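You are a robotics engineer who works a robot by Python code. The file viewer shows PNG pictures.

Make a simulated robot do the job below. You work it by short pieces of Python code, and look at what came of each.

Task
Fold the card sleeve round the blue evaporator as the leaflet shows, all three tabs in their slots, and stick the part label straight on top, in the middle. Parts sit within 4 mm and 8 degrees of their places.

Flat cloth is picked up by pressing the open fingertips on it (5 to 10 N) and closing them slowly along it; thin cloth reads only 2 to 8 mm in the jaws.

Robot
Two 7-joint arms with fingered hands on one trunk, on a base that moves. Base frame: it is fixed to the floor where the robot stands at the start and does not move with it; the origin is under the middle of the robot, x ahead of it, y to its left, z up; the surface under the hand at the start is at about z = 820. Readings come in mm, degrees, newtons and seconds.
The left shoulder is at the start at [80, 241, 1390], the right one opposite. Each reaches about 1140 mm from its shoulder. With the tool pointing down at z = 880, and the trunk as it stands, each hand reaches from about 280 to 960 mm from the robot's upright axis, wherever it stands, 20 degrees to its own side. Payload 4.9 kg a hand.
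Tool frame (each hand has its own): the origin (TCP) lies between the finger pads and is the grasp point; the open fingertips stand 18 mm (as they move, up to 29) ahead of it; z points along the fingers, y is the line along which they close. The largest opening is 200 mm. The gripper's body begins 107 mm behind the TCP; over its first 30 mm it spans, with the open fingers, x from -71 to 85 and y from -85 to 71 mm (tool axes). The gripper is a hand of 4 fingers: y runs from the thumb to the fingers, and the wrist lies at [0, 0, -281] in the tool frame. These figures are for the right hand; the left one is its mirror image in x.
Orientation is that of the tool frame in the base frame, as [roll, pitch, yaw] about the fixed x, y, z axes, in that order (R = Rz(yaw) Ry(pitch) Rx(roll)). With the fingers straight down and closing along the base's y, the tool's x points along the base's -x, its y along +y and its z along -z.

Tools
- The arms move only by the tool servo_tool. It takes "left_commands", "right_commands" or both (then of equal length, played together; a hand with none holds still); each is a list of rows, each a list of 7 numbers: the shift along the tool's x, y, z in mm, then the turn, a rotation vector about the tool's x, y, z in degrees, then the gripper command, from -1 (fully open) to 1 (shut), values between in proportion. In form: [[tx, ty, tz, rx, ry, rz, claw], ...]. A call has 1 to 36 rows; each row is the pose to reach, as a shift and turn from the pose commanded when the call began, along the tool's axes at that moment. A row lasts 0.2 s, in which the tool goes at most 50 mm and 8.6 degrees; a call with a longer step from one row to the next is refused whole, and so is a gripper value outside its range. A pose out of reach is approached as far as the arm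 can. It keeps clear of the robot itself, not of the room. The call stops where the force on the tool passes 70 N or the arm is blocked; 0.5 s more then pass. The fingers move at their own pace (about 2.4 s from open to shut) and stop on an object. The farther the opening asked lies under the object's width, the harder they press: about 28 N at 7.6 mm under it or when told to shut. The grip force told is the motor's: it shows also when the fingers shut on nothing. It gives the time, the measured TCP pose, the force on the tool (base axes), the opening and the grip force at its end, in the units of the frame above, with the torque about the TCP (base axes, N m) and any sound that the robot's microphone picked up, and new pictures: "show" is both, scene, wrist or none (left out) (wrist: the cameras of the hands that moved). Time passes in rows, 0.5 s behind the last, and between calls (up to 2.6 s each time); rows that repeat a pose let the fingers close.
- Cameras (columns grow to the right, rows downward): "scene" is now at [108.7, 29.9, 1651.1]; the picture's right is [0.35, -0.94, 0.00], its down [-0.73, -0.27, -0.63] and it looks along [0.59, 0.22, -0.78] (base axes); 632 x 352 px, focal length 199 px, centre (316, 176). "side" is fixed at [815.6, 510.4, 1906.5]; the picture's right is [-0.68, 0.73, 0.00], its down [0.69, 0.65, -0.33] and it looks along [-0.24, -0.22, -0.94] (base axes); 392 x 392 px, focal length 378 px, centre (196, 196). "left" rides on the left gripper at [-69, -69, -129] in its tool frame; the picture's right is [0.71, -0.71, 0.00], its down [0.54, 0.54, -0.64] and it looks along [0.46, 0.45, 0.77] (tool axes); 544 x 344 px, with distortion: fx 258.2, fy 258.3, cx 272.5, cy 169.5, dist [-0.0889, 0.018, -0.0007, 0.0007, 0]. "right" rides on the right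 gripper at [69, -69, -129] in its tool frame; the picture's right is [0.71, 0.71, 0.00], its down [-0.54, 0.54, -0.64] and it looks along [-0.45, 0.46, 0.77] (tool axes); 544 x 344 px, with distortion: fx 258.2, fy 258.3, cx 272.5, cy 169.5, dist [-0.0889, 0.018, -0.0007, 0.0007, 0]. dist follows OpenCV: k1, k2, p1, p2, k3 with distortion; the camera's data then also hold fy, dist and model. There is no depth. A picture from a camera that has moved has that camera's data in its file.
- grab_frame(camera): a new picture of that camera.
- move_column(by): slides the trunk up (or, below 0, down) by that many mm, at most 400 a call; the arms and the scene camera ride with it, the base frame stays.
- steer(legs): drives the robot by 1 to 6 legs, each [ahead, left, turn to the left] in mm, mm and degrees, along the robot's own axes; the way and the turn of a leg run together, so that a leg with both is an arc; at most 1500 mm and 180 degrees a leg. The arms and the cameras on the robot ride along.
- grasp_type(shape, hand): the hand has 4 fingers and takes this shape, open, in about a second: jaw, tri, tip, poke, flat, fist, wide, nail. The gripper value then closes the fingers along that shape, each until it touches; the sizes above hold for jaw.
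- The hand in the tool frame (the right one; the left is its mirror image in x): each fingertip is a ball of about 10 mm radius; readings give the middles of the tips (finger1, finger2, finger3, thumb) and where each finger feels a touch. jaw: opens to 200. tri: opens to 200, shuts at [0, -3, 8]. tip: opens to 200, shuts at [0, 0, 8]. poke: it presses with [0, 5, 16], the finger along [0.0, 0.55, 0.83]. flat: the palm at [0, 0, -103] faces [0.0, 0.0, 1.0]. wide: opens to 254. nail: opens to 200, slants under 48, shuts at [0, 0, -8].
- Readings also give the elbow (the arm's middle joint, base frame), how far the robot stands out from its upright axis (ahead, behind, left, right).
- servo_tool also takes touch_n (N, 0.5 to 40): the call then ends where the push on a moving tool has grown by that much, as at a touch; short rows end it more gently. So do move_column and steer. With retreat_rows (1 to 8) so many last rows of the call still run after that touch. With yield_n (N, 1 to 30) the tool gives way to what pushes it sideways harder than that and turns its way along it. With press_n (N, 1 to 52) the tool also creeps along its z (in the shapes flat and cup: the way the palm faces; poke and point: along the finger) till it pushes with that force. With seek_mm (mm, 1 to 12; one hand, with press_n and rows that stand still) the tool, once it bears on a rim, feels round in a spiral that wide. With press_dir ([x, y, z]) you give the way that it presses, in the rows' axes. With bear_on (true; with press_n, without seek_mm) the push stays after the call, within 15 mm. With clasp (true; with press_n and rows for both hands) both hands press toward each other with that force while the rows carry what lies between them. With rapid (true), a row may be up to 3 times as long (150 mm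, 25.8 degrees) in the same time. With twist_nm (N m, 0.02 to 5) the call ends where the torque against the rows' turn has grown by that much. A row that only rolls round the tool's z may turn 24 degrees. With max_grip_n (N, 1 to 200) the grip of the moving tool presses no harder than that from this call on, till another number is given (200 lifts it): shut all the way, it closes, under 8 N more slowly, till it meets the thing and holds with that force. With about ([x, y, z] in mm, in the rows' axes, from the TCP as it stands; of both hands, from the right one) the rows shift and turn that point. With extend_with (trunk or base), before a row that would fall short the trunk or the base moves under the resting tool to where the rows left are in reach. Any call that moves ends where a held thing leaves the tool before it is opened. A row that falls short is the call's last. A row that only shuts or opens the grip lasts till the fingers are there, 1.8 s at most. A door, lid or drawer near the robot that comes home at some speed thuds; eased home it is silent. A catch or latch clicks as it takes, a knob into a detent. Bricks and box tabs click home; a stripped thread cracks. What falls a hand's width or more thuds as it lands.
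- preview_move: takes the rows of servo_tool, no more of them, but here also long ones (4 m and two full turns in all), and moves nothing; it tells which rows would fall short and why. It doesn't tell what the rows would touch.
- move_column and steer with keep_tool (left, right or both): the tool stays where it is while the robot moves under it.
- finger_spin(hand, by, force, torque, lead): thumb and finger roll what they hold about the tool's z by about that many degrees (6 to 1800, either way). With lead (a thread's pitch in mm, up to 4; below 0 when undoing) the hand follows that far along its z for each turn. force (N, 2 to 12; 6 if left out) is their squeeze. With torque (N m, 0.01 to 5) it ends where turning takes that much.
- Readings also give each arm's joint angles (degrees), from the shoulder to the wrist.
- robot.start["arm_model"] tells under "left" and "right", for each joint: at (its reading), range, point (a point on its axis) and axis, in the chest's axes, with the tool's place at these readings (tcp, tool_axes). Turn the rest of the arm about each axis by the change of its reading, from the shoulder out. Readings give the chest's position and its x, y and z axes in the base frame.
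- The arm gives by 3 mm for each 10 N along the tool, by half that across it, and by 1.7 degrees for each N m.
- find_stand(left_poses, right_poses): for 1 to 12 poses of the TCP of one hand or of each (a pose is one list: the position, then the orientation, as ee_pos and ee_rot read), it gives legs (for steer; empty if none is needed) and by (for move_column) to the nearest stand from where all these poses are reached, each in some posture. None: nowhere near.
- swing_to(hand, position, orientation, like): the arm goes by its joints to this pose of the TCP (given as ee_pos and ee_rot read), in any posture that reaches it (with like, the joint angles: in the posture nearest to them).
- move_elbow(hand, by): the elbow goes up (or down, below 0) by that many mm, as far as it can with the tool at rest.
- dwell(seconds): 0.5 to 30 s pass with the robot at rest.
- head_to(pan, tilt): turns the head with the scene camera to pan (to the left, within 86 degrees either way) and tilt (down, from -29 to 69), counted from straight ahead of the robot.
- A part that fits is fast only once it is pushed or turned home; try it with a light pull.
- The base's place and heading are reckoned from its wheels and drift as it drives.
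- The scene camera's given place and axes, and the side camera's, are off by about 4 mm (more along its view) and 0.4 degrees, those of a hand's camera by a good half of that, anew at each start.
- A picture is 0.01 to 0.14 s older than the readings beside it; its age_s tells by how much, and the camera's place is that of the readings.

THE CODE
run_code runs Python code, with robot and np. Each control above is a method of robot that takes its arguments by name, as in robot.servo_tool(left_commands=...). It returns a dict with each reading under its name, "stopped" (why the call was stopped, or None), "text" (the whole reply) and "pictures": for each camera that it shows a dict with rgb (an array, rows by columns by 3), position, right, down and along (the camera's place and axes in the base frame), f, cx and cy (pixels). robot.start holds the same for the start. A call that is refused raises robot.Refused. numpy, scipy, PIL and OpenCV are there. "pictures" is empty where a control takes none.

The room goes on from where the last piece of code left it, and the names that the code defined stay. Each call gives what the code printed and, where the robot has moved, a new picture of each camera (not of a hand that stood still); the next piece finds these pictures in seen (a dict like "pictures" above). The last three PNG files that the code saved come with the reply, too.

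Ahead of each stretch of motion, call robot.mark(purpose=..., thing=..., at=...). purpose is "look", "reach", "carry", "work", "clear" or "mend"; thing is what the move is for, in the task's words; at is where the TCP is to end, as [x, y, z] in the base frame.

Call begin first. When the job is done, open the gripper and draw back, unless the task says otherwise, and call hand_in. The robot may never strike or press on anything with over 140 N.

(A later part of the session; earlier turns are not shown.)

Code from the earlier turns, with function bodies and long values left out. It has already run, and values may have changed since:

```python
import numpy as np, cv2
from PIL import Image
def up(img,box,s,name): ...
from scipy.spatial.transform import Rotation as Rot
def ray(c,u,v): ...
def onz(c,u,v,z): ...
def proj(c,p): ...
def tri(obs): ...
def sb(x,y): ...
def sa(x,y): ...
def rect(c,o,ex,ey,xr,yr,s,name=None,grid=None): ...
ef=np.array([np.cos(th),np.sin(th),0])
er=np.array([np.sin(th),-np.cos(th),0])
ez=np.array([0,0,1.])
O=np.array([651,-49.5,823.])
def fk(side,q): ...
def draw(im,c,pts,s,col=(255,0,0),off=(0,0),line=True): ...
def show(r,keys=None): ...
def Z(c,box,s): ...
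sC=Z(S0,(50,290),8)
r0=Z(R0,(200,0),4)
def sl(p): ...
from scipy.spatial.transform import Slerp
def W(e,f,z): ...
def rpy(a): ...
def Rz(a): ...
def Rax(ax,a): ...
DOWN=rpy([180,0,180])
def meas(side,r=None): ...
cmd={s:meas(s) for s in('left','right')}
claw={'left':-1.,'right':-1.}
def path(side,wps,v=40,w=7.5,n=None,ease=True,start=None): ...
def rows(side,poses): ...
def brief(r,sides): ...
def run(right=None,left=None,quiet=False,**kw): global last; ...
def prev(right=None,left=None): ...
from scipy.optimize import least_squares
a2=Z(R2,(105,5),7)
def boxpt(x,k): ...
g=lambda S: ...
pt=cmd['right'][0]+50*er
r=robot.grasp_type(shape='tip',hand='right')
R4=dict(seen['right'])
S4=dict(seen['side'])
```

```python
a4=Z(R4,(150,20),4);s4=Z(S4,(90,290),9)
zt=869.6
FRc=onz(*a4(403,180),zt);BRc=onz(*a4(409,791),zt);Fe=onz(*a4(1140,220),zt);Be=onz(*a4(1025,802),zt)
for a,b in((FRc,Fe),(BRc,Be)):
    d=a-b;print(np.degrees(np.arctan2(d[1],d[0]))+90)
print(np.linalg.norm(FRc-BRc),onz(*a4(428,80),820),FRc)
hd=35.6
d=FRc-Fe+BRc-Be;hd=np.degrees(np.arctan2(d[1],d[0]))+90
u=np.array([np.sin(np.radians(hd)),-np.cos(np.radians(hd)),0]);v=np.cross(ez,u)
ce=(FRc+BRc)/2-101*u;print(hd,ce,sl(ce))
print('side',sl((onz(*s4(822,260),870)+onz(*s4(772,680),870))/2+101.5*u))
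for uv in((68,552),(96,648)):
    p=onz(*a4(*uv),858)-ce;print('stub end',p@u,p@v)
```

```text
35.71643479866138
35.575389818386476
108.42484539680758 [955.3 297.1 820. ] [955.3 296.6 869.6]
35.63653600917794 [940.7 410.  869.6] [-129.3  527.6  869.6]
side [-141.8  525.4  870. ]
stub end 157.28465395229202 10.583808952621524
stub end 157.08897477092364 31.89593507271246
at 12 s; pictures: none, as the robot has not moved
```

```python
Rg=Rz(hd-90)*DOWN
pg=np.array([ce[0],ce[1],864.])+2*u
p0,r0c=cmd['right']
sr=Slerp([0,1],Rot.concatenate([r0c,Rg]))
robot.mark(purpose='reach',thing='blue evaporator',at=[float(x) for x in pg])
pa=path('right',[(p0+.15*(pg-p0)+[0,0,22],sr(.15),-1),(p0+.5*(pg-p0)+[0,0,28],sr(.5),-1),(p0+.9*(pg-p0)+[0,0,18],sr(.9),-.8),(pg,Rg,-.55)],v=25,w=7)
r=run(right=pa,max_grip_n=22)
```

```text
t 13.8 stopped: None
right pos [940.8 405.7 865. ] sl [-126.1  524.7  865. ] rot [-179.8, 0.2, 125.7] F(r,f,z) [ 0.3 -0.1  0.3] M [-0.01, -0.04, 0.01] open 163.5 grip 0.0
   tips [[140.5, 0.2, -8.1], [0.2, 87.9, 8.4], [-144.6, -0.3, -10.8], [-0.1, -90.2, 8.3]] q [14.1, 64.3, -75.5, 51.9, 61.0, -84.8, 34.6] elbow [764.3, 28.4, 1208.4]
   | right joints allow a turn about the tool's z of: [140.0, -210.0]
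at 14 s; pictures: scene, right, side
```

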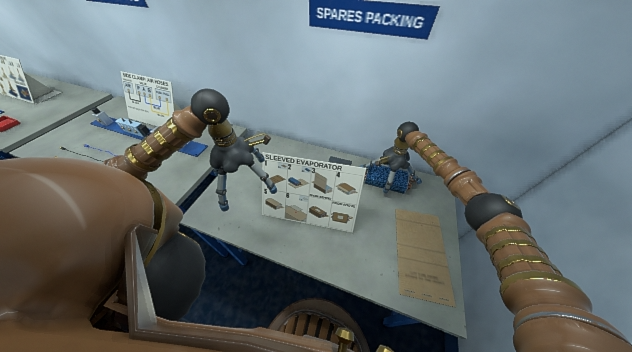

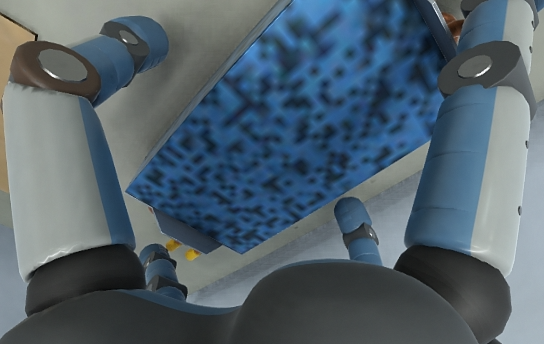

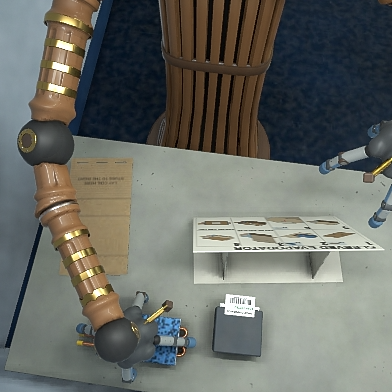

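```python
pg2=pg+[0.5,0.8,-2]
r=run(right=[(pg2,Rg,-0.2),(pg2,Rg,0.0),(pg2,Rg,0.05)],max_grip_n=22)
R5=dict(robot.grab_frame(camera='right')['pictures']['right'])
```

```text
t 16.2 stopped: None
right pos [942.  408.6 862.4] sl [-127.4  527.6  862.4] rot [-179.9, 0.3, 125.7] F(r,f,z) [ 0.6 -1.3  0.1] M [-0.03, -0.05, -0.03] open 105.9 grip 22.0
   tips [[126.8, -0.1, 1.0], [0.1, 61.1, 7.4], [-127.4, -0.9, 0.9], [-0.5, -63.9, 7.6]] q [13.6, 64.3, -75.5, 51.0, 61.0, -84.4, 34.2] elbow [760.1, 34.1, 1209.1]
   | left_mean force: [-0.18, -0.04, -0.23]
   | right_mean force: [1.04, -0.77, 0.02]
   | right_touch: [[106.2, -0.6, -23.9], [0.7, 53.6, 8.0], [-126.9, 6.2, 4.3], [-0.3, -58.2, 7.8]]
   | right joints allow a turn about the tool's z of: [140.0, -200.0]
at 16 s; pictures: scene, right, side
```

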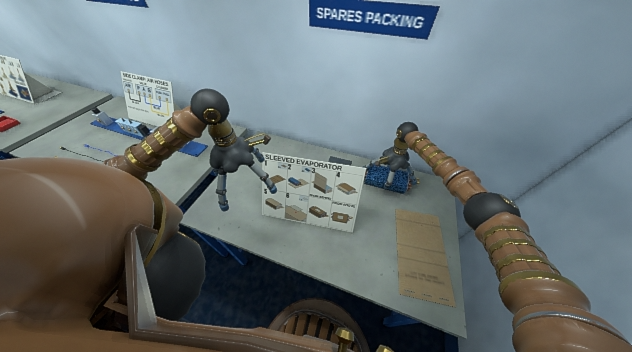

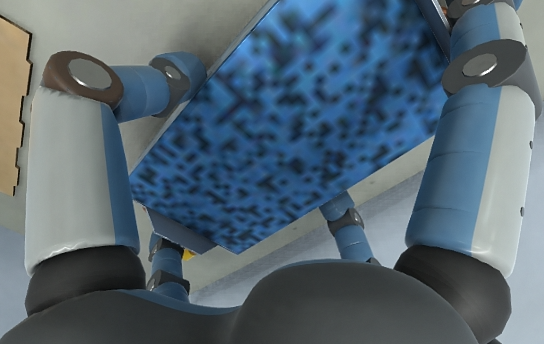

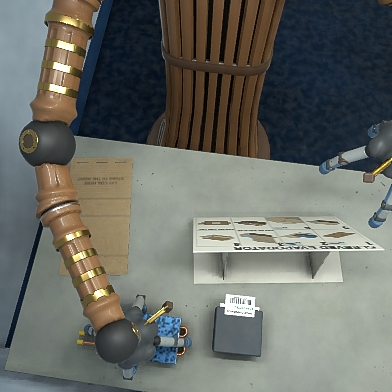

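```python
Rp=Rz(44-90)*DOWN
p0=cmd['right'][0]
pp=W(4,77,865.5)
robot.mark(purpose='carry',thing='blue evaporator',at=[float(x) for x in pp])
pa=path('right',[(p0+[0,0,25],Rg,None),(W(-100,440,915),Rz(38-90)*DOWN,None),(W(-15,180,915),Rp,None),(W(4,90,893),Rp,None)],v=38)
print(len(pa))
r=run(right=pa+[pa[-1]])
```

```text
14
t 19.6 stopped: None
right pos [719.4   8.8 891.9] sl [  5.6  89.7 891.9] rot [179.8, 0.3, 134.1] F(r,f,z) [-0.1 -0.  -5.7] M [-0.03, -0.02, -0.01] open 105.4 grip 22.4
   tips [[122.2, 0.6, 2.7], [0.1, 61.1, 7.4], [-117.0, -1.2, 6.0], [-0.5, -63.9, 7.6]] q [83.2, 59.2, -112.1, 133.9, 52.9, -96.9, 44.9] elbow [675.2, -407.8, 1147.0]
   | right_touch: [[105.2, 0.1, -24.1], [-0.3, 55.3, 7.6], [-117.3, 6.5, 7.2], [0.4, -57.6, 7.7]]
   | right joints allow a turn about the tool's z of: [140.0, -250.0]
at 20 s; pictures: scene, right, side
```

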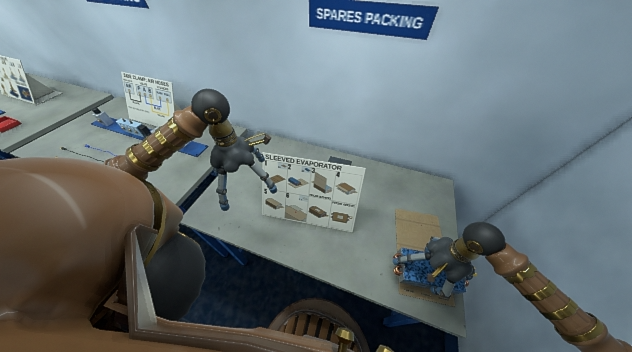

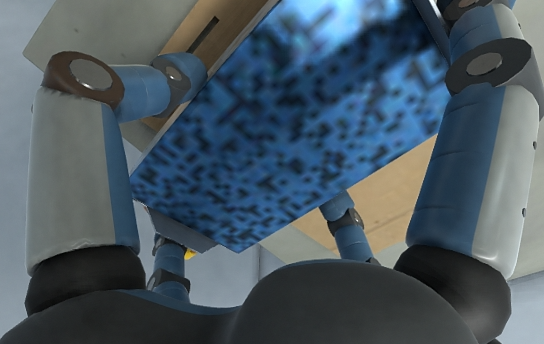

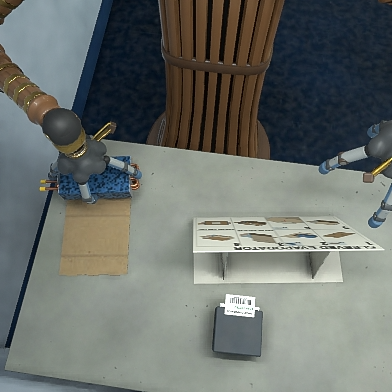

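```python
R6=dict(seen['right']);S6=dict(seen['side']);C6=dict(seen['scene'])
a=rect(R6,O,er,ef,(-120,120),(-20,380),2.5,grid=20);b=rect(R5,O,er,ef,(-120,120),(-20,380),2.5,grid=20)
Image.fromarray(np.hstack([a,b])).save('a.png')
up(R6['rgb'],(110,0,290,270),5,'b.png')
up(R6['rgb'],(280,0,480,270),5,'c.png')
```

```text
at 20 s; pictures: a.png, b.png, c.png
```

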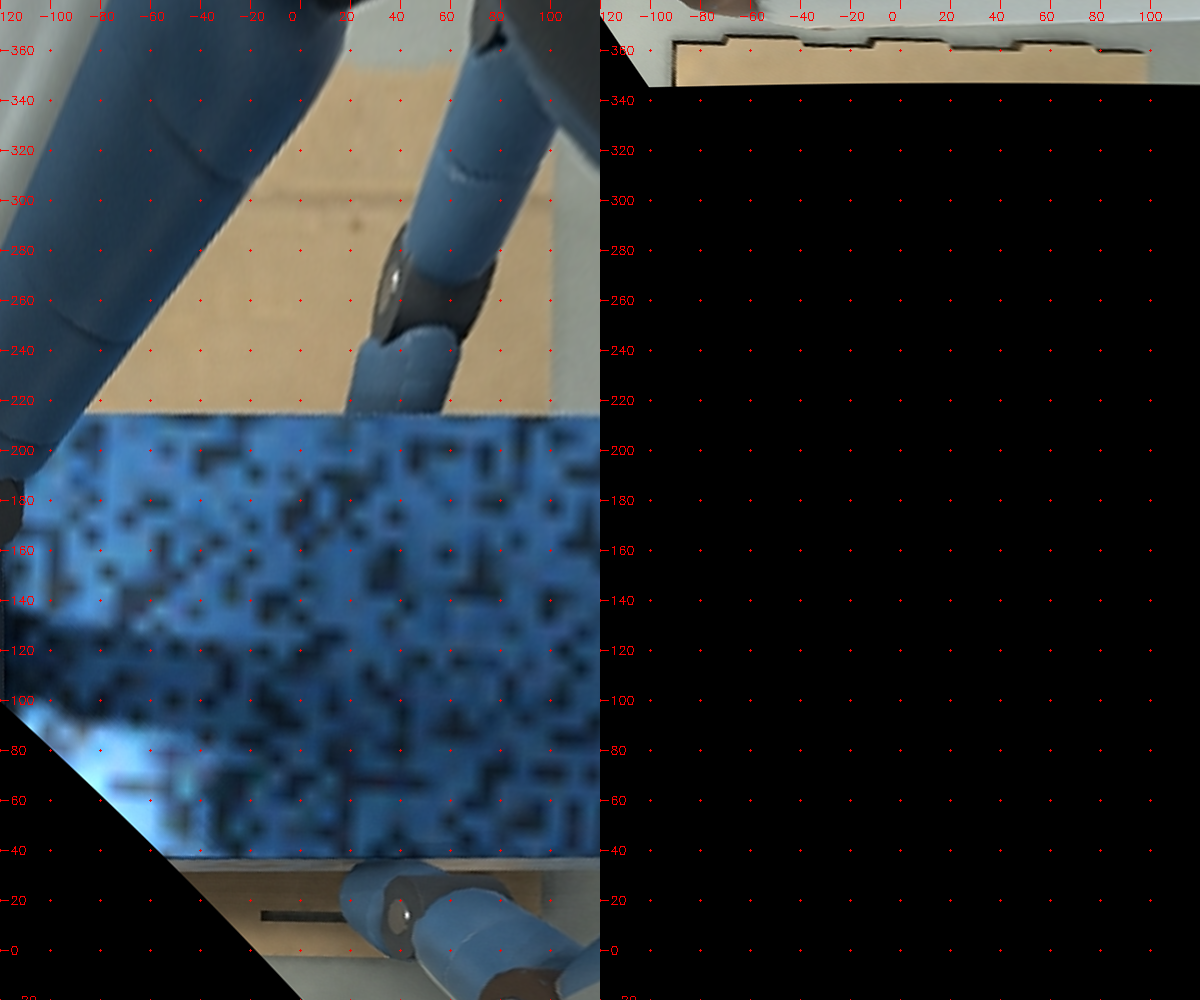

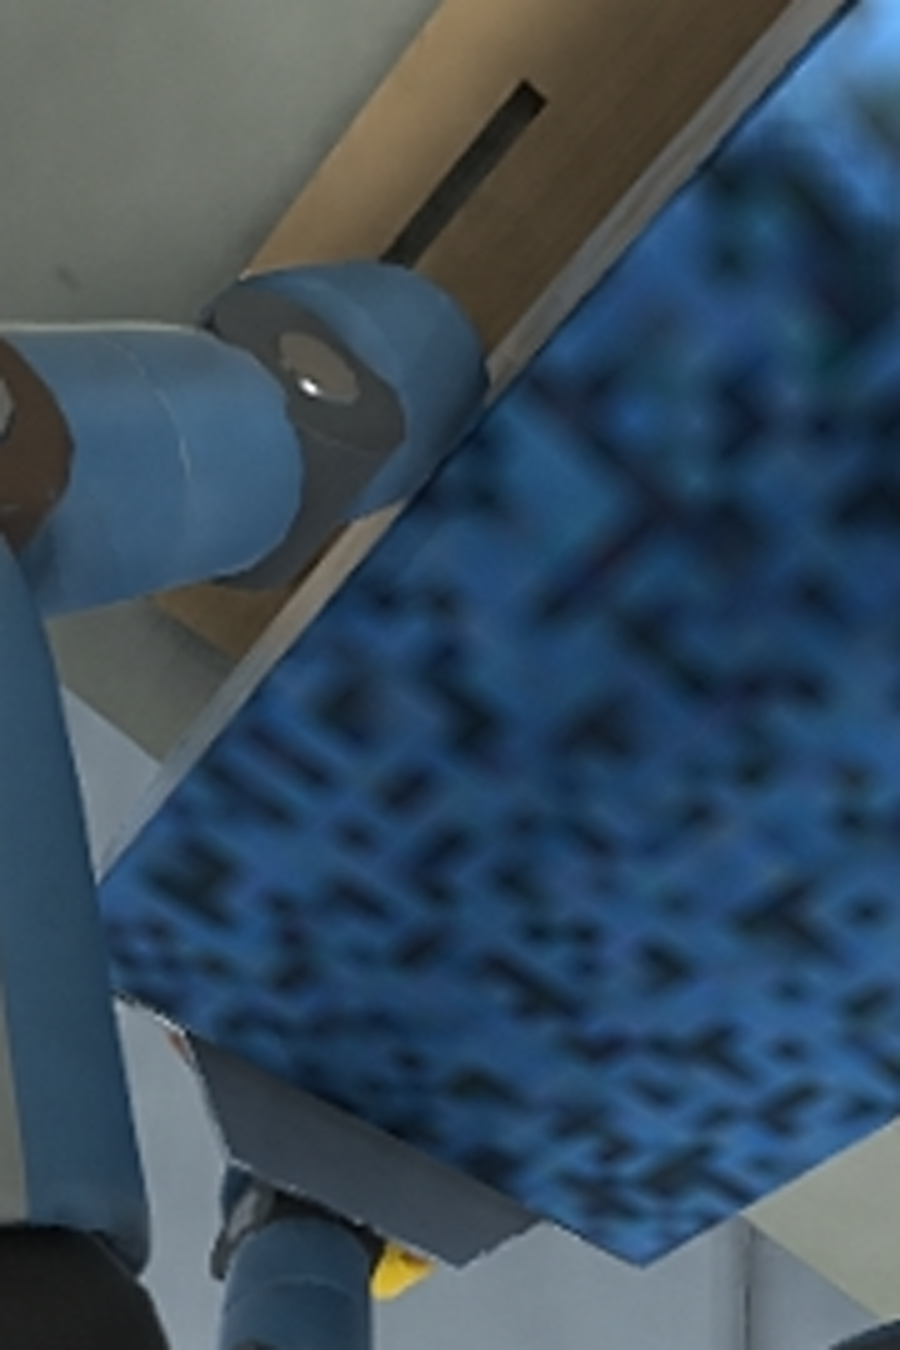

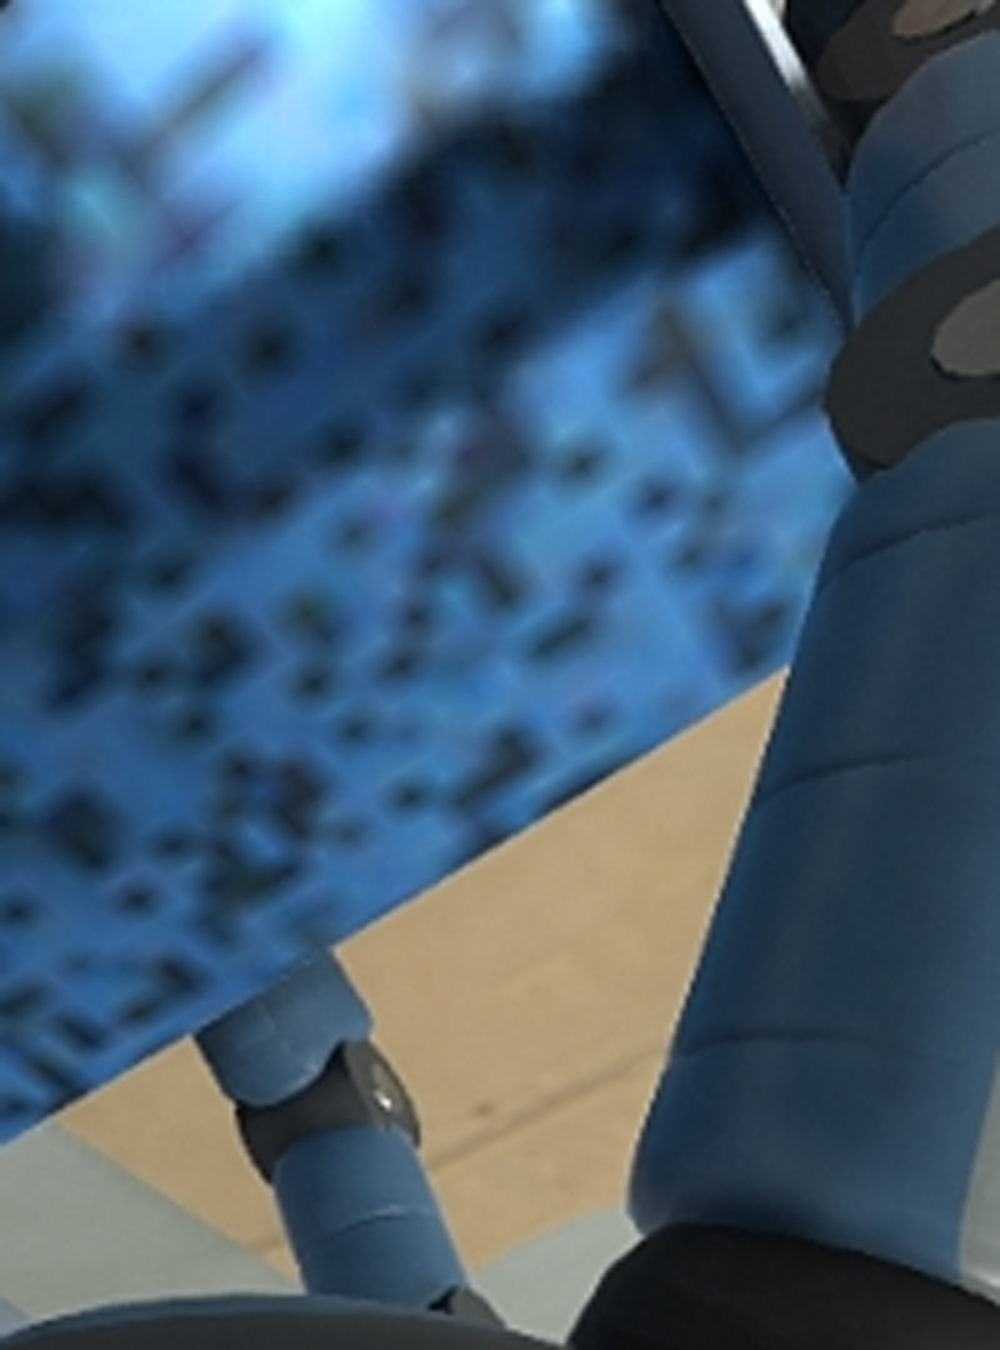

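```python
b6=Z(R6,(110,0),5);c6=Z(R6,(280,0),5)
def linedist(o,A,B):
    c,uu,vv=o;oo,d=ray(c,uu,vv);n=np.cross(d,B-A);n/=np.linalg.norm(n);return (A-oo)@n
def evfit(edges,x0,Li=199.,Wd=110.,H=49.5,wt=.3):
    def pt(x,k):
        Rm=Rz(x[3])*Rax(er,x[4])*Rax(ef,x[5])
        return W(*x[:3])+Rm.apply(k[0]*Li/2*er+k[1]*Wd/2*ef+(k[2]-1)*H*ez)
    f=lambda x:np.r_[[linedist(o,pt(x,a),pt(x,b)) for a,b,os_ in edges for o in os_],wt*x[4],wt*x[5],.1*(x[2]-x0[2])]
    s=least_squares(f,x0);return s.x,f(s.x)
ed=[((-1,-1,1),(1,-1,1),[b6(853,0),b6(490,398),b6(100,882)]),
    ((-1,-1,0),(1,-1,0),[b6(795,0),b6(488,362),b6(163,762)]),
    ((-1,1,1),(1,1,1),[b6(643,1267),c6(0,1147),c6(333,945),c6(790,665)]),
    ((1,-1,1),(1,1,1),[b6(190,1037),b6(540,1215),b6(650,1264)]),
    ((-1,-1,1),(-1,1,1),[c6(663,0),c6(845,320)])]
for Wd in(108.5,110):
    x,res=evfit(ed,[4,90,899,0,0,0],Wd=Wd);print(x,res)
print([sl(onz(*o,823)) for o in(b6(525,79),b6(548,101),b6(381,260),b6(411,267),b6(443,0),b6(243,277),b6(150,600),b6(237,660),c6(55,1122),c6(297,1285))])
```

```text
[  1.3  84.4 899.2   0.7   0.1   1.5] [ 0.4 -0.8 -0.7  0.2  0.1 -0.6  0.9  0.8  0.2  0.  -0.1  0.2  1.2 -0.5 -0.3  0.   0.4  0. ]
[  1.1  85.2 898.2   0.5  -0.1   1. ] [ 0.3 -0.7 -0.4  0.2  0.3 -0.2  0.3  0.4 -0.   0.  -0.4 -0.   0.9 -0.3  0.  -0.   0.3 -0.1]
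[array([-15.9,  12. , 823. ]), array([-15.9,  16. , 823. ]), array([ 18.3,  11.4, 823. ]), array([ 16.1,  15.3, 823. ]), array([-15.9,  -2. , 823. ]), array([ 34.9,  -2.5, 823. ]), array([ 96.2,  13.8, 823. ]), array([ 96.3,  31.5, 823. ]), array([100.1, 216.5, 823. ]), array([102.2, 323.2, 823. ])]
at 20 s; pictures: none, as the robot has not moved
```

```python
p0,r0c=cmd['right']
Rn=Rz(-1.2)*Rax(ef,-0.7)*r0c
p1=p0+1.8*er-12.6*ef
robot.mark(purpose='carry',thing='blue evaporator',at=[float(x) for x in p1-26*ez])
pa=path('right',[(p1-16*ez,Rn,None)],n=4,ease=False)+[(p1-z*ez,Rn,claw['right']) for z in(20,23,25,26.5,28,29,30)]
r=run(right=pa,touch_n=4)
R7=dict(robot.grab_frame(camera='right')['pictures']['right'])
rect(R7,O,er,ef,(-120,120),(-20,380),2.5,'a.png',grid=20)
up(R7['rgb'],(110,0,290,270),5,'b.png')
```

```text
t 22.5 stopped: stopped in row 11 (right hand): the force on the tool changed by as much as was asked; the commanded pose now lies on the row's line, as far along as the tool got
right pos [710.7  -3.2 865.6] sl [  8.2  75.1 865.6] rot [179.8, 0.7, 133.1] F(r,f,z) [ 0.3  0.5 -4.6] M [-0.03, 0.06, -0.01] open 105.4 grip 22.5
   tips [[122.2, 0.6, 2.7], [0.1, 61.1, 7.4], [-117.0, -1.2, 6.0], [-0.5, -63.9, 7.6]] q [85.5, 58.6, -116.5, 133.0, 49.3, -94.7, 44.9] elbow [661.7, -413.0, 1143.4]
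   | right_touch: [[105.6, -0.6, -24.1], [-0.6, 54.6, 8.3], [-116.8, 6.0, 6.6], [0.5, -56.8, 8.2]]
   | right joints allow a turn about the tool's z of: [150.0, -260.0]
   | stopped in row 11 (right hand): the force on the tool changed by as much as was asked; the commanded pose now lies on the row's line, as far along as the tool got
at 22 s; pictures: scene, right, side, a.png, b.png
```

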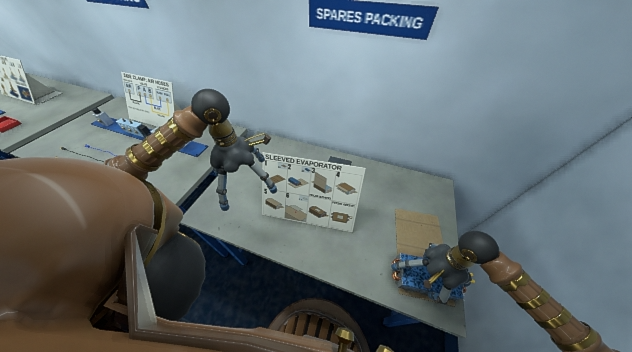

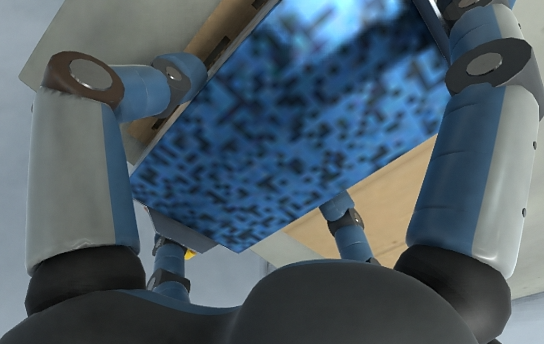

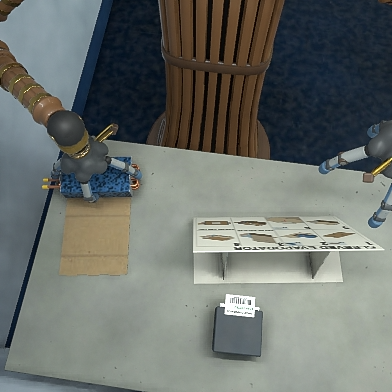

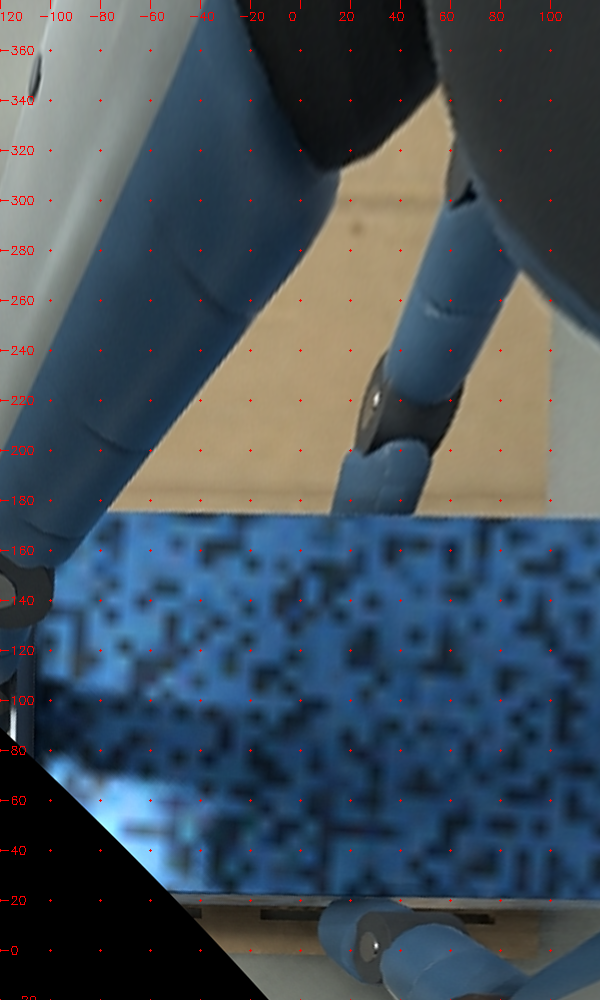

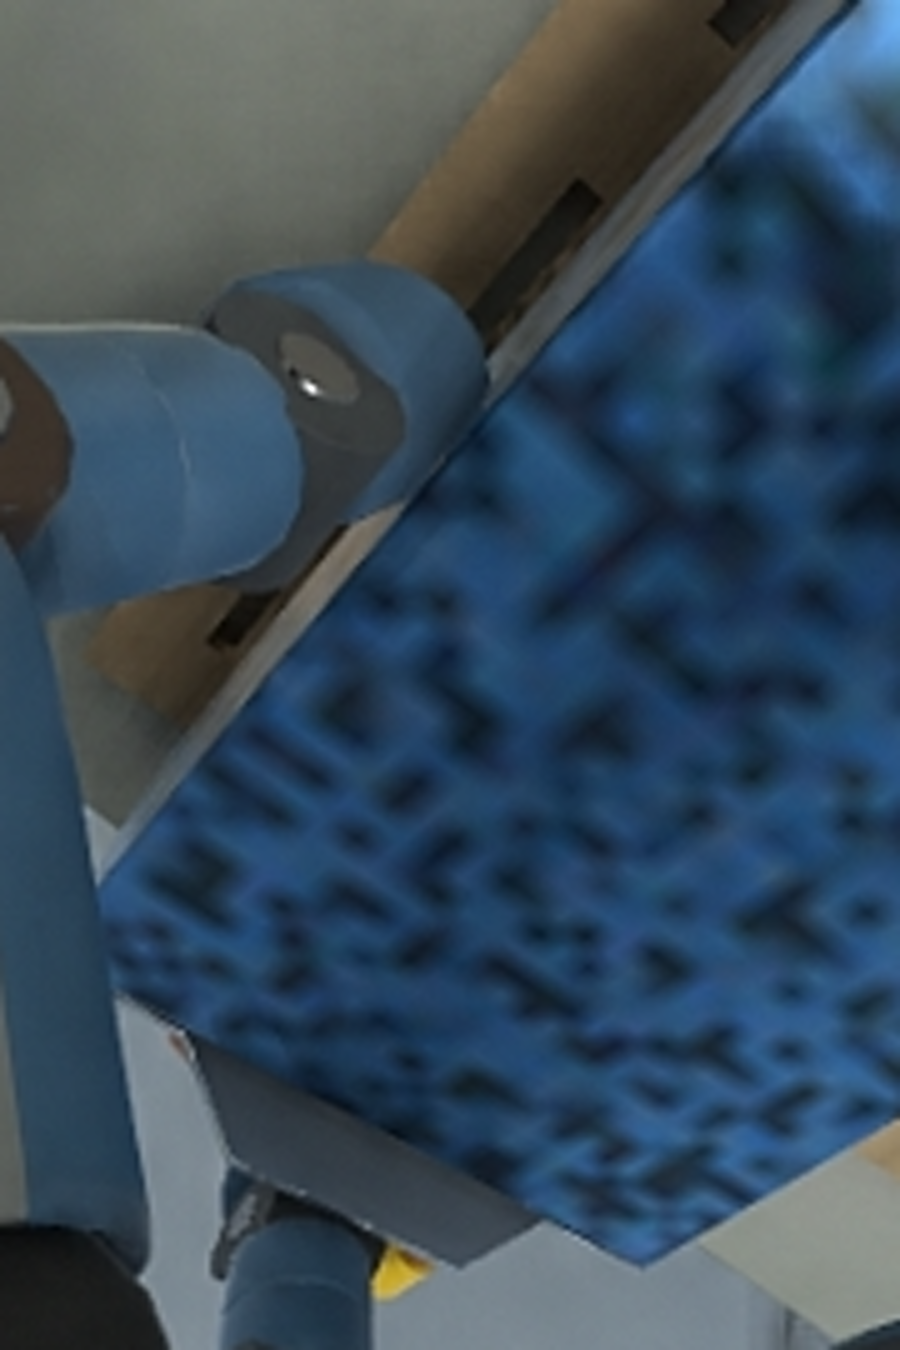

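```python
b7=Z(R7,(110,0),5);c7=Z(R7,(280,0),5)
ed7=[(a,b,[(R7,)+o[1:] for o in os_]) for a,b,os_ in ed]
x,res=evfit(ed7,[4,72,872,0,0,0]);print(x,res)
for n,o in dict(slotL=b7(708,22),slotLi=b7(732,50),slotM=b7(577,178),slotMi=b7(602,202),slotR=b7(207,640),slotRi=b7(226,651),corner=b7(85,652),edge=b7(180,727),bot1=b7(795,0),bot2=b7(488,362),bot3=b7(163,762)).items(): print(n,sl(onz(*o,823)))
im=rect(R7,O,er,ef,(-60,110),(-10,40),7,grid=10)
Image.fromarray(np.clip(255*(im/255.)**.6,0,255).astype(np.uint8)).save('a.png')
S7=dict(seen['side']);rect(S7,O,er,ef,(-150,220),(-30,230),3,'b.png',grid=20)
```

```text
[  4.5  73.  870.3  -0.7  -0.3   0.4] [ 0.3 -0.7 -0.4  0.2  0.3 -0.2  0.3  0.4 -0.1  0.  -0.4 -0.1  0.9 -0.3  0.  -0.1  0.1 -0.2]
slotL [-39.7  12.9 823. ]
slotLi [-39.4  16.8 823. ]
slotM [-15.8  12.4 823. ]
slotMi [-15.7  16.4 823. ]
slotR [ 77.2  10.6 823. ]
slotRi [ 76.9  13.8 823. ]
corner [ 93.1  -3.1 823. ]
edge [ 95.8  15.1 823. ]
bot1 [-48.3  18.6 823. ]
bot2 [ 10.7  17.9 823. ]
bot3 [104.7  16.2 823. ]
at 22 s; pictures: a.png, b.png
```

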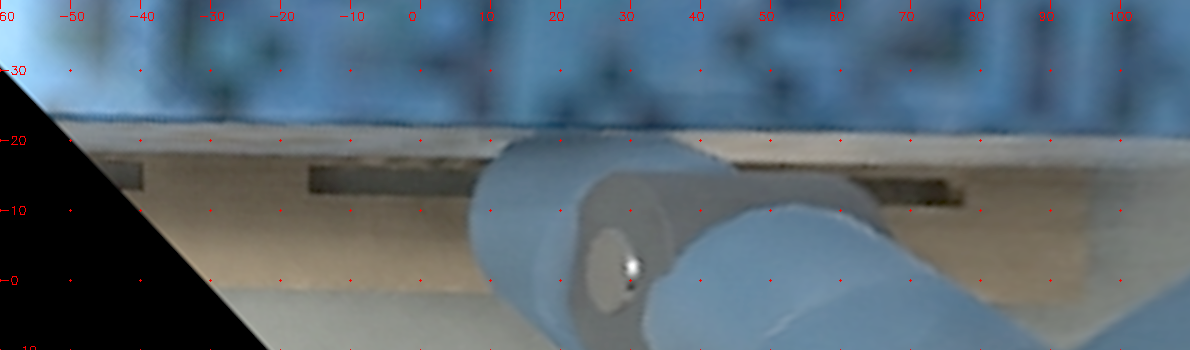

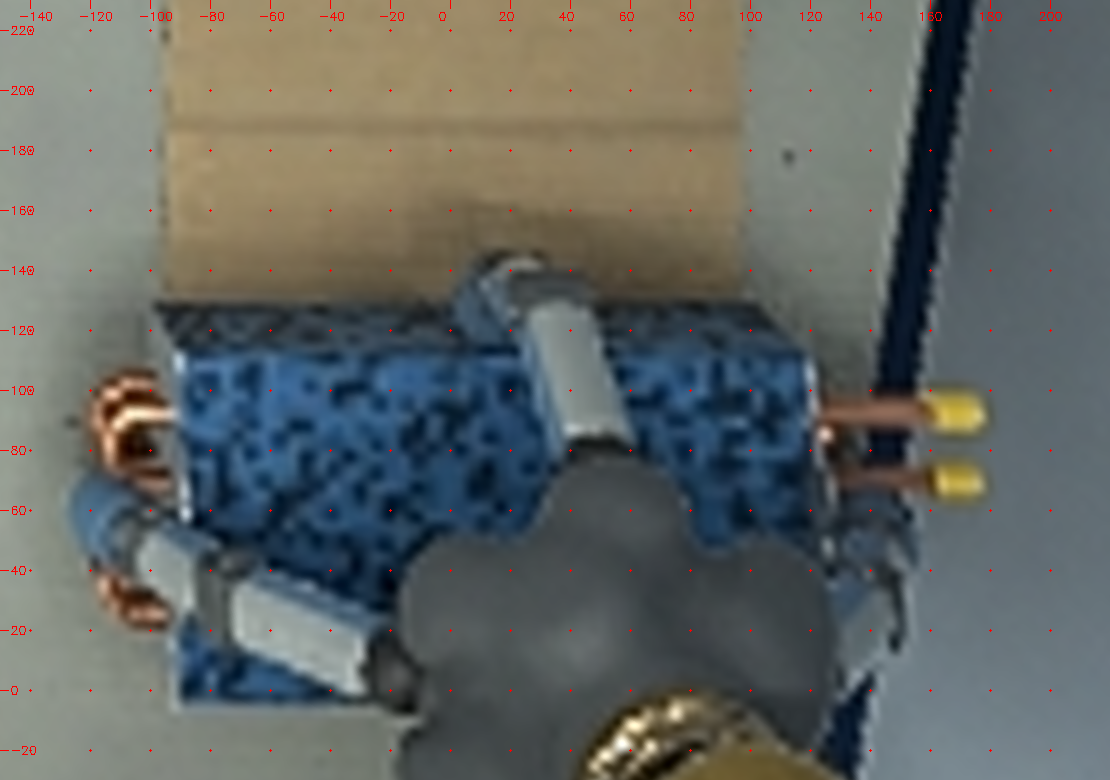

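```python
p0,r0c=cmd['right']
r=run(right=[(p0-1.0*er,r0c,claw['right']),(p0-1.0*er-1.2*ez,r0c,claw['right'])])
robot.mark(purpose='clear',thing='blue evaporator',at=[float(x) for x in cmd['right'][0]])
r=robot.grasp_type(shape='nail',hand='right');last=r;claw['right']=-1.;brief(r,['right'])
```

```text
t 22.9 stopped: None
right pos [710.   -2.5 866.5] sl [  7.2  75.1 866.5] rot [179.9, 0.7, 132.8] F(r,f,z) [ 1.1 -0.2 -2. ] M [0.02, 0.07, -0.01] open 105.4 grip 22.2
   tips [[122.2, 0.6, 2.7], [0.1, 61.1, 7.4], [-117.0, -1.2, 6.0], [-0.5, -63.9, 7.6]] q [85.5, 58.5, -116.6, 133.1, 49.2, -94.8, 45.0] elbow [658.6, -413.4, 1143.2]
   | right_touch: [[104.8, 0.2, -23.6], [-0.3, 54.7, 8.2], [-116.8, 5.8, 7.5], [0.2, -56.6, 8.4]]
   | right joints allow a turn about the tool's z of: [150.0, -260.0]
t 23.8 stopped: None
right pos [709.8  -2.1 864.6] sl [  6.7  75.2 864.6] rot [179.9, 0.7, 132.8] F(r,f,z) [-1.4  0.3  0.4] M [-0.02, -0.04, -0.01] open 186.0 grip 0.0
   tips [[143.4, 0.3, -11.1], [0.0, 105.1, 9.4], [-142.8, -0.8, -9.7], [0.1, -107.4, 9.0]] q [85.5, 58.5, -116.8, 132.9, 49.1, -94.6, 44.9] elbow [658.6, -413.4, 1143.2]
at 24 s; pictures: scene, right, side
```

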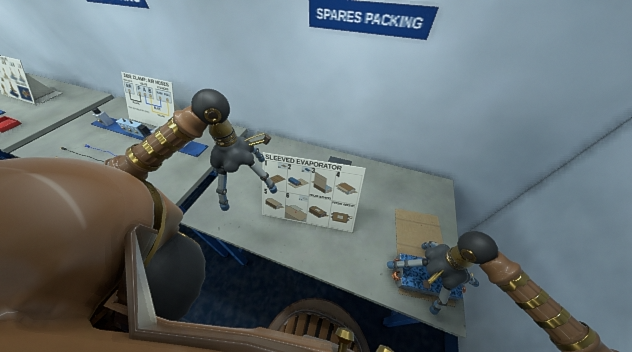

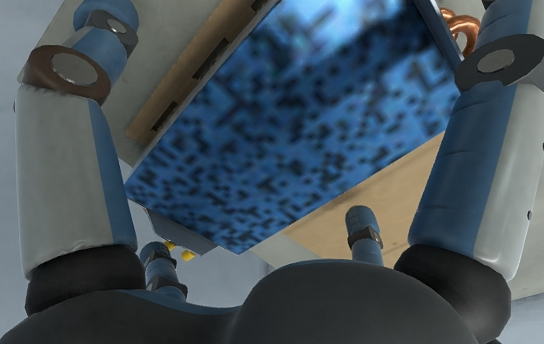

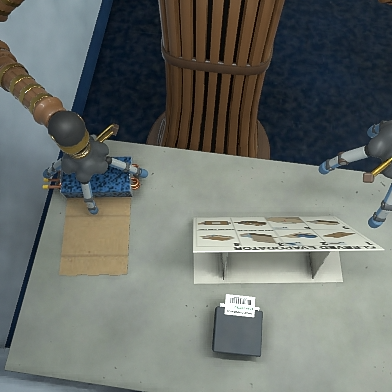

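```python
RB=Rz(43.2-90)*DOWN
def Rt(a): return Rax(er,a)*RB
cmd['right']=meas('right')
p0=cmd['right'][0]
pt=W(4,356,850)
robot.mark(purpose='reach',thing='card sleeve',at=[float(x) for x in W(4,356,828)])
pa=path('right',[(p0+40*ez+8*ef,None,-1),(W(5,170,918),Rt(-3),0.0),(W(4,310,890),Rt(-9),0.56),(pt,Rt(-10),0.56)],v=36)
print(len(pa))
r=run(right=pa,max_grip_n=5)
```

```text
11
t 26.6 stopped: None
right pos [910.5 194.5 851.8] sl [  4.7 356.2 851.8] rot [-169.8, 0.1, 133.3] F(r,f,z) [0.3 0.4 0.4] M [0.01, -0.01, 0.01] open 69.0 grip 0.0
   tips [[144.6, -0.3, -11.5], [0.5, 37.1, -1.6], [-145.9, 0.5, -12.7], [-0.4, -50.7, 7.9]] q [41.7, 63.2, -91.6, 80.0, 68.9, -92.7, 31.0] elbow [796.6, -159.3, 1186.6]
   | right joints allow a turn about the tool's z of: [160.0, -200.0]
at 27 s; pictures: scene, right, side
```

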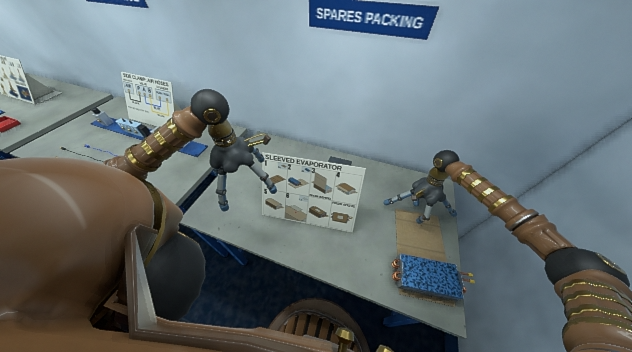

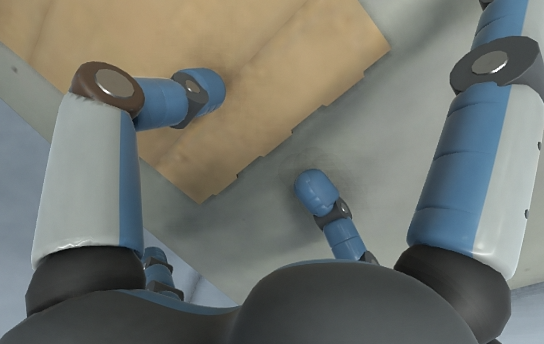

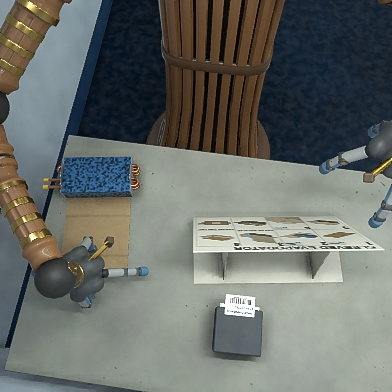

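```python
g=robot.grab_frame(camera='right');print(g['text']);R8=dict(g['pictures']['right'])
up(R8['rgb'],(150,50,400,250),5,'a.png')
rect(R8,O,er,ef,(-110,120),(280,420),5,'b.png',grid=10)
S8=dict(robot.grab_frame(camera='side')['pictures']['side']);rect(S8,O,er,ef,(-150,220),(-30,230),3,'c.png',grid=20)
```

```text
taken
at 27 s; pictures: a.png, b.png, c.png
```

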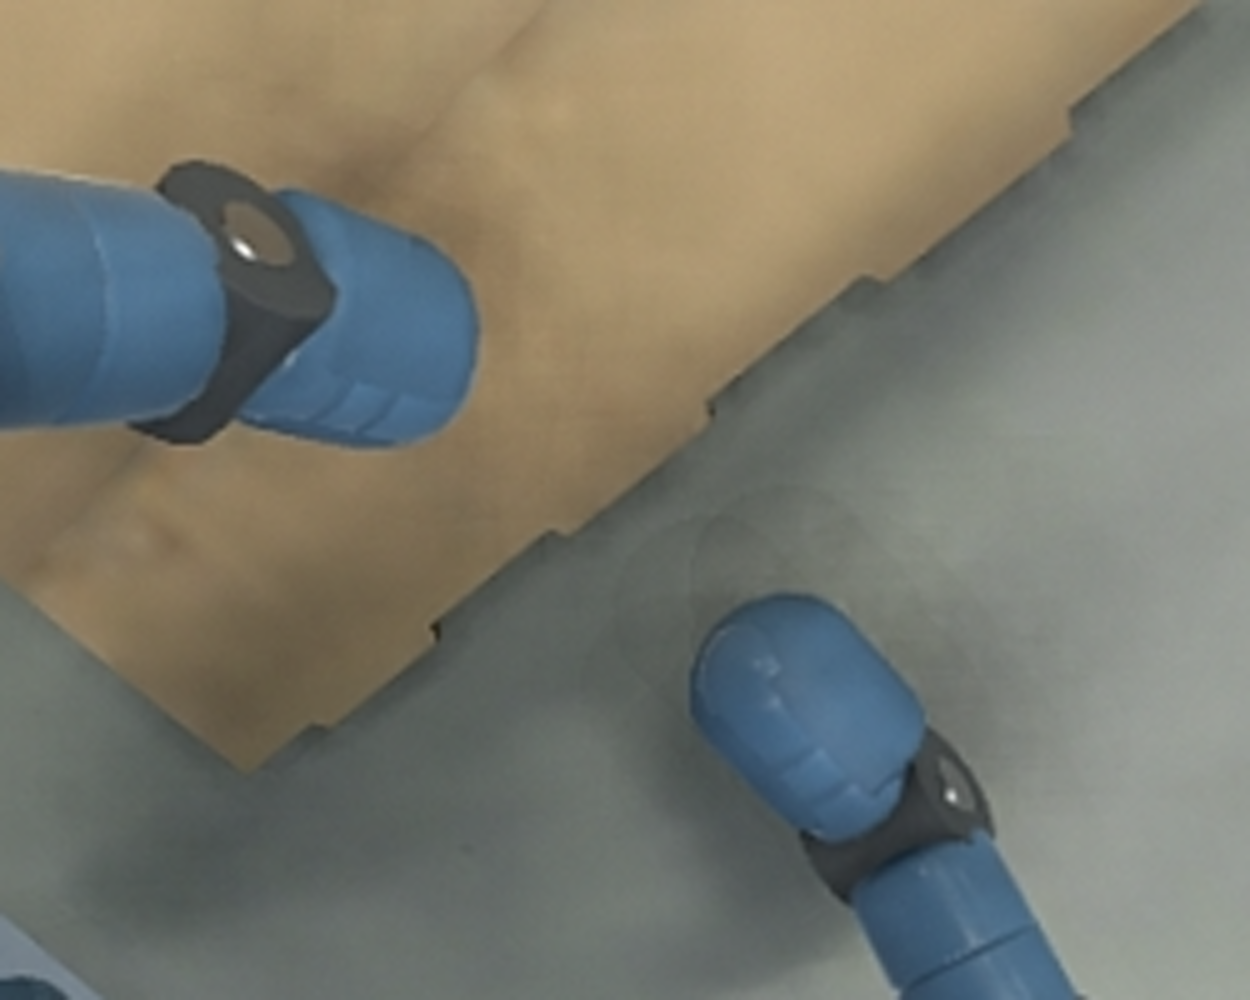

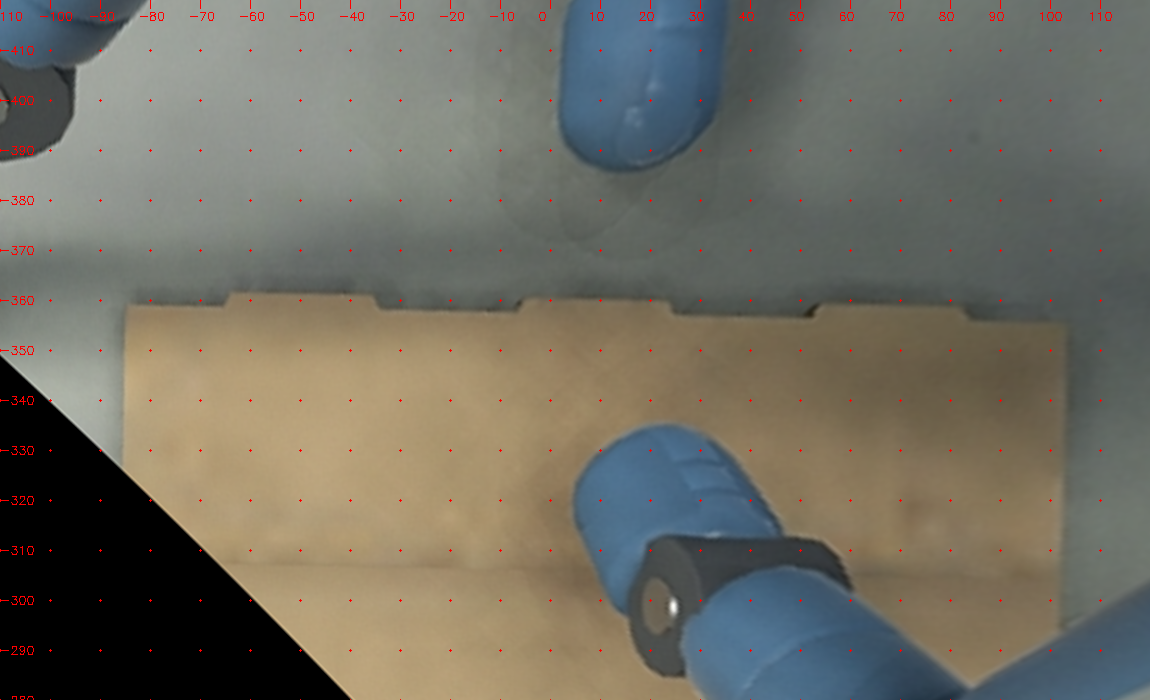

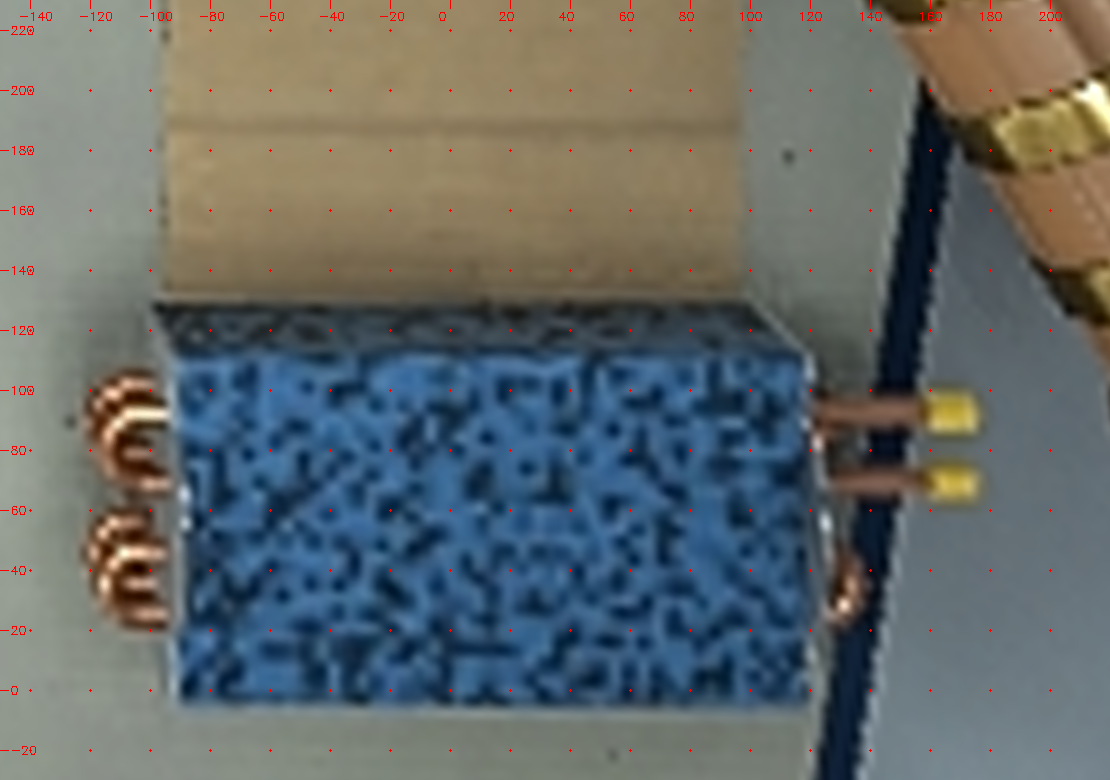

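```python
pa=[(W(8,354,z),Rt(-10),0.56) for z in(845,840,837,835,833,831,829,827,825,823)]
r=run(right=pa,touch_n=2.5)
R9=dict(robot.grab_frame(camera='right')['pictures']['right']);up(R9['rgb'],(150,50,400,250),5,'a.png')
```

```text
t 29.8 stopped: stopped in row 10 (right hand): the force on the tool changed by as much as was asked; the commanded pose now lies on the row's line, as far along as the tool got
right pos [911.7 191.8 826.4] sl [  7.5 355.2 826.4] rot [-170.1, 0.2, 133.4] F(r,f,z) [-0.1  0.4  0.5] M [-0.01, 0.0, 0.02] open 42.8 grip 0.1
   tips [[146.2, 0.1, -12.8], [-0.5, 31.6, -8.2], [-145.9, 0.5, -12.7], [0.4, -31.3, -7.8]] q [41.6, 61.7, -92.2, 78.3, 67.3, -91.1, 29.8] elbow [791.4, -160.3, 1179.7]
   | right_touch: [-, [0.0, 32.9, 0.8], -, -]
   | right joints allow a turn about the tool's z of: [170.0, -200.0]
   | stopped in row 10 (right hand): the force on the tool changed by as much as was asked; the commanded pose now lies on the row's line, as far along as the tool got
at 30 s; pictures: scene, right, side, a.png
```

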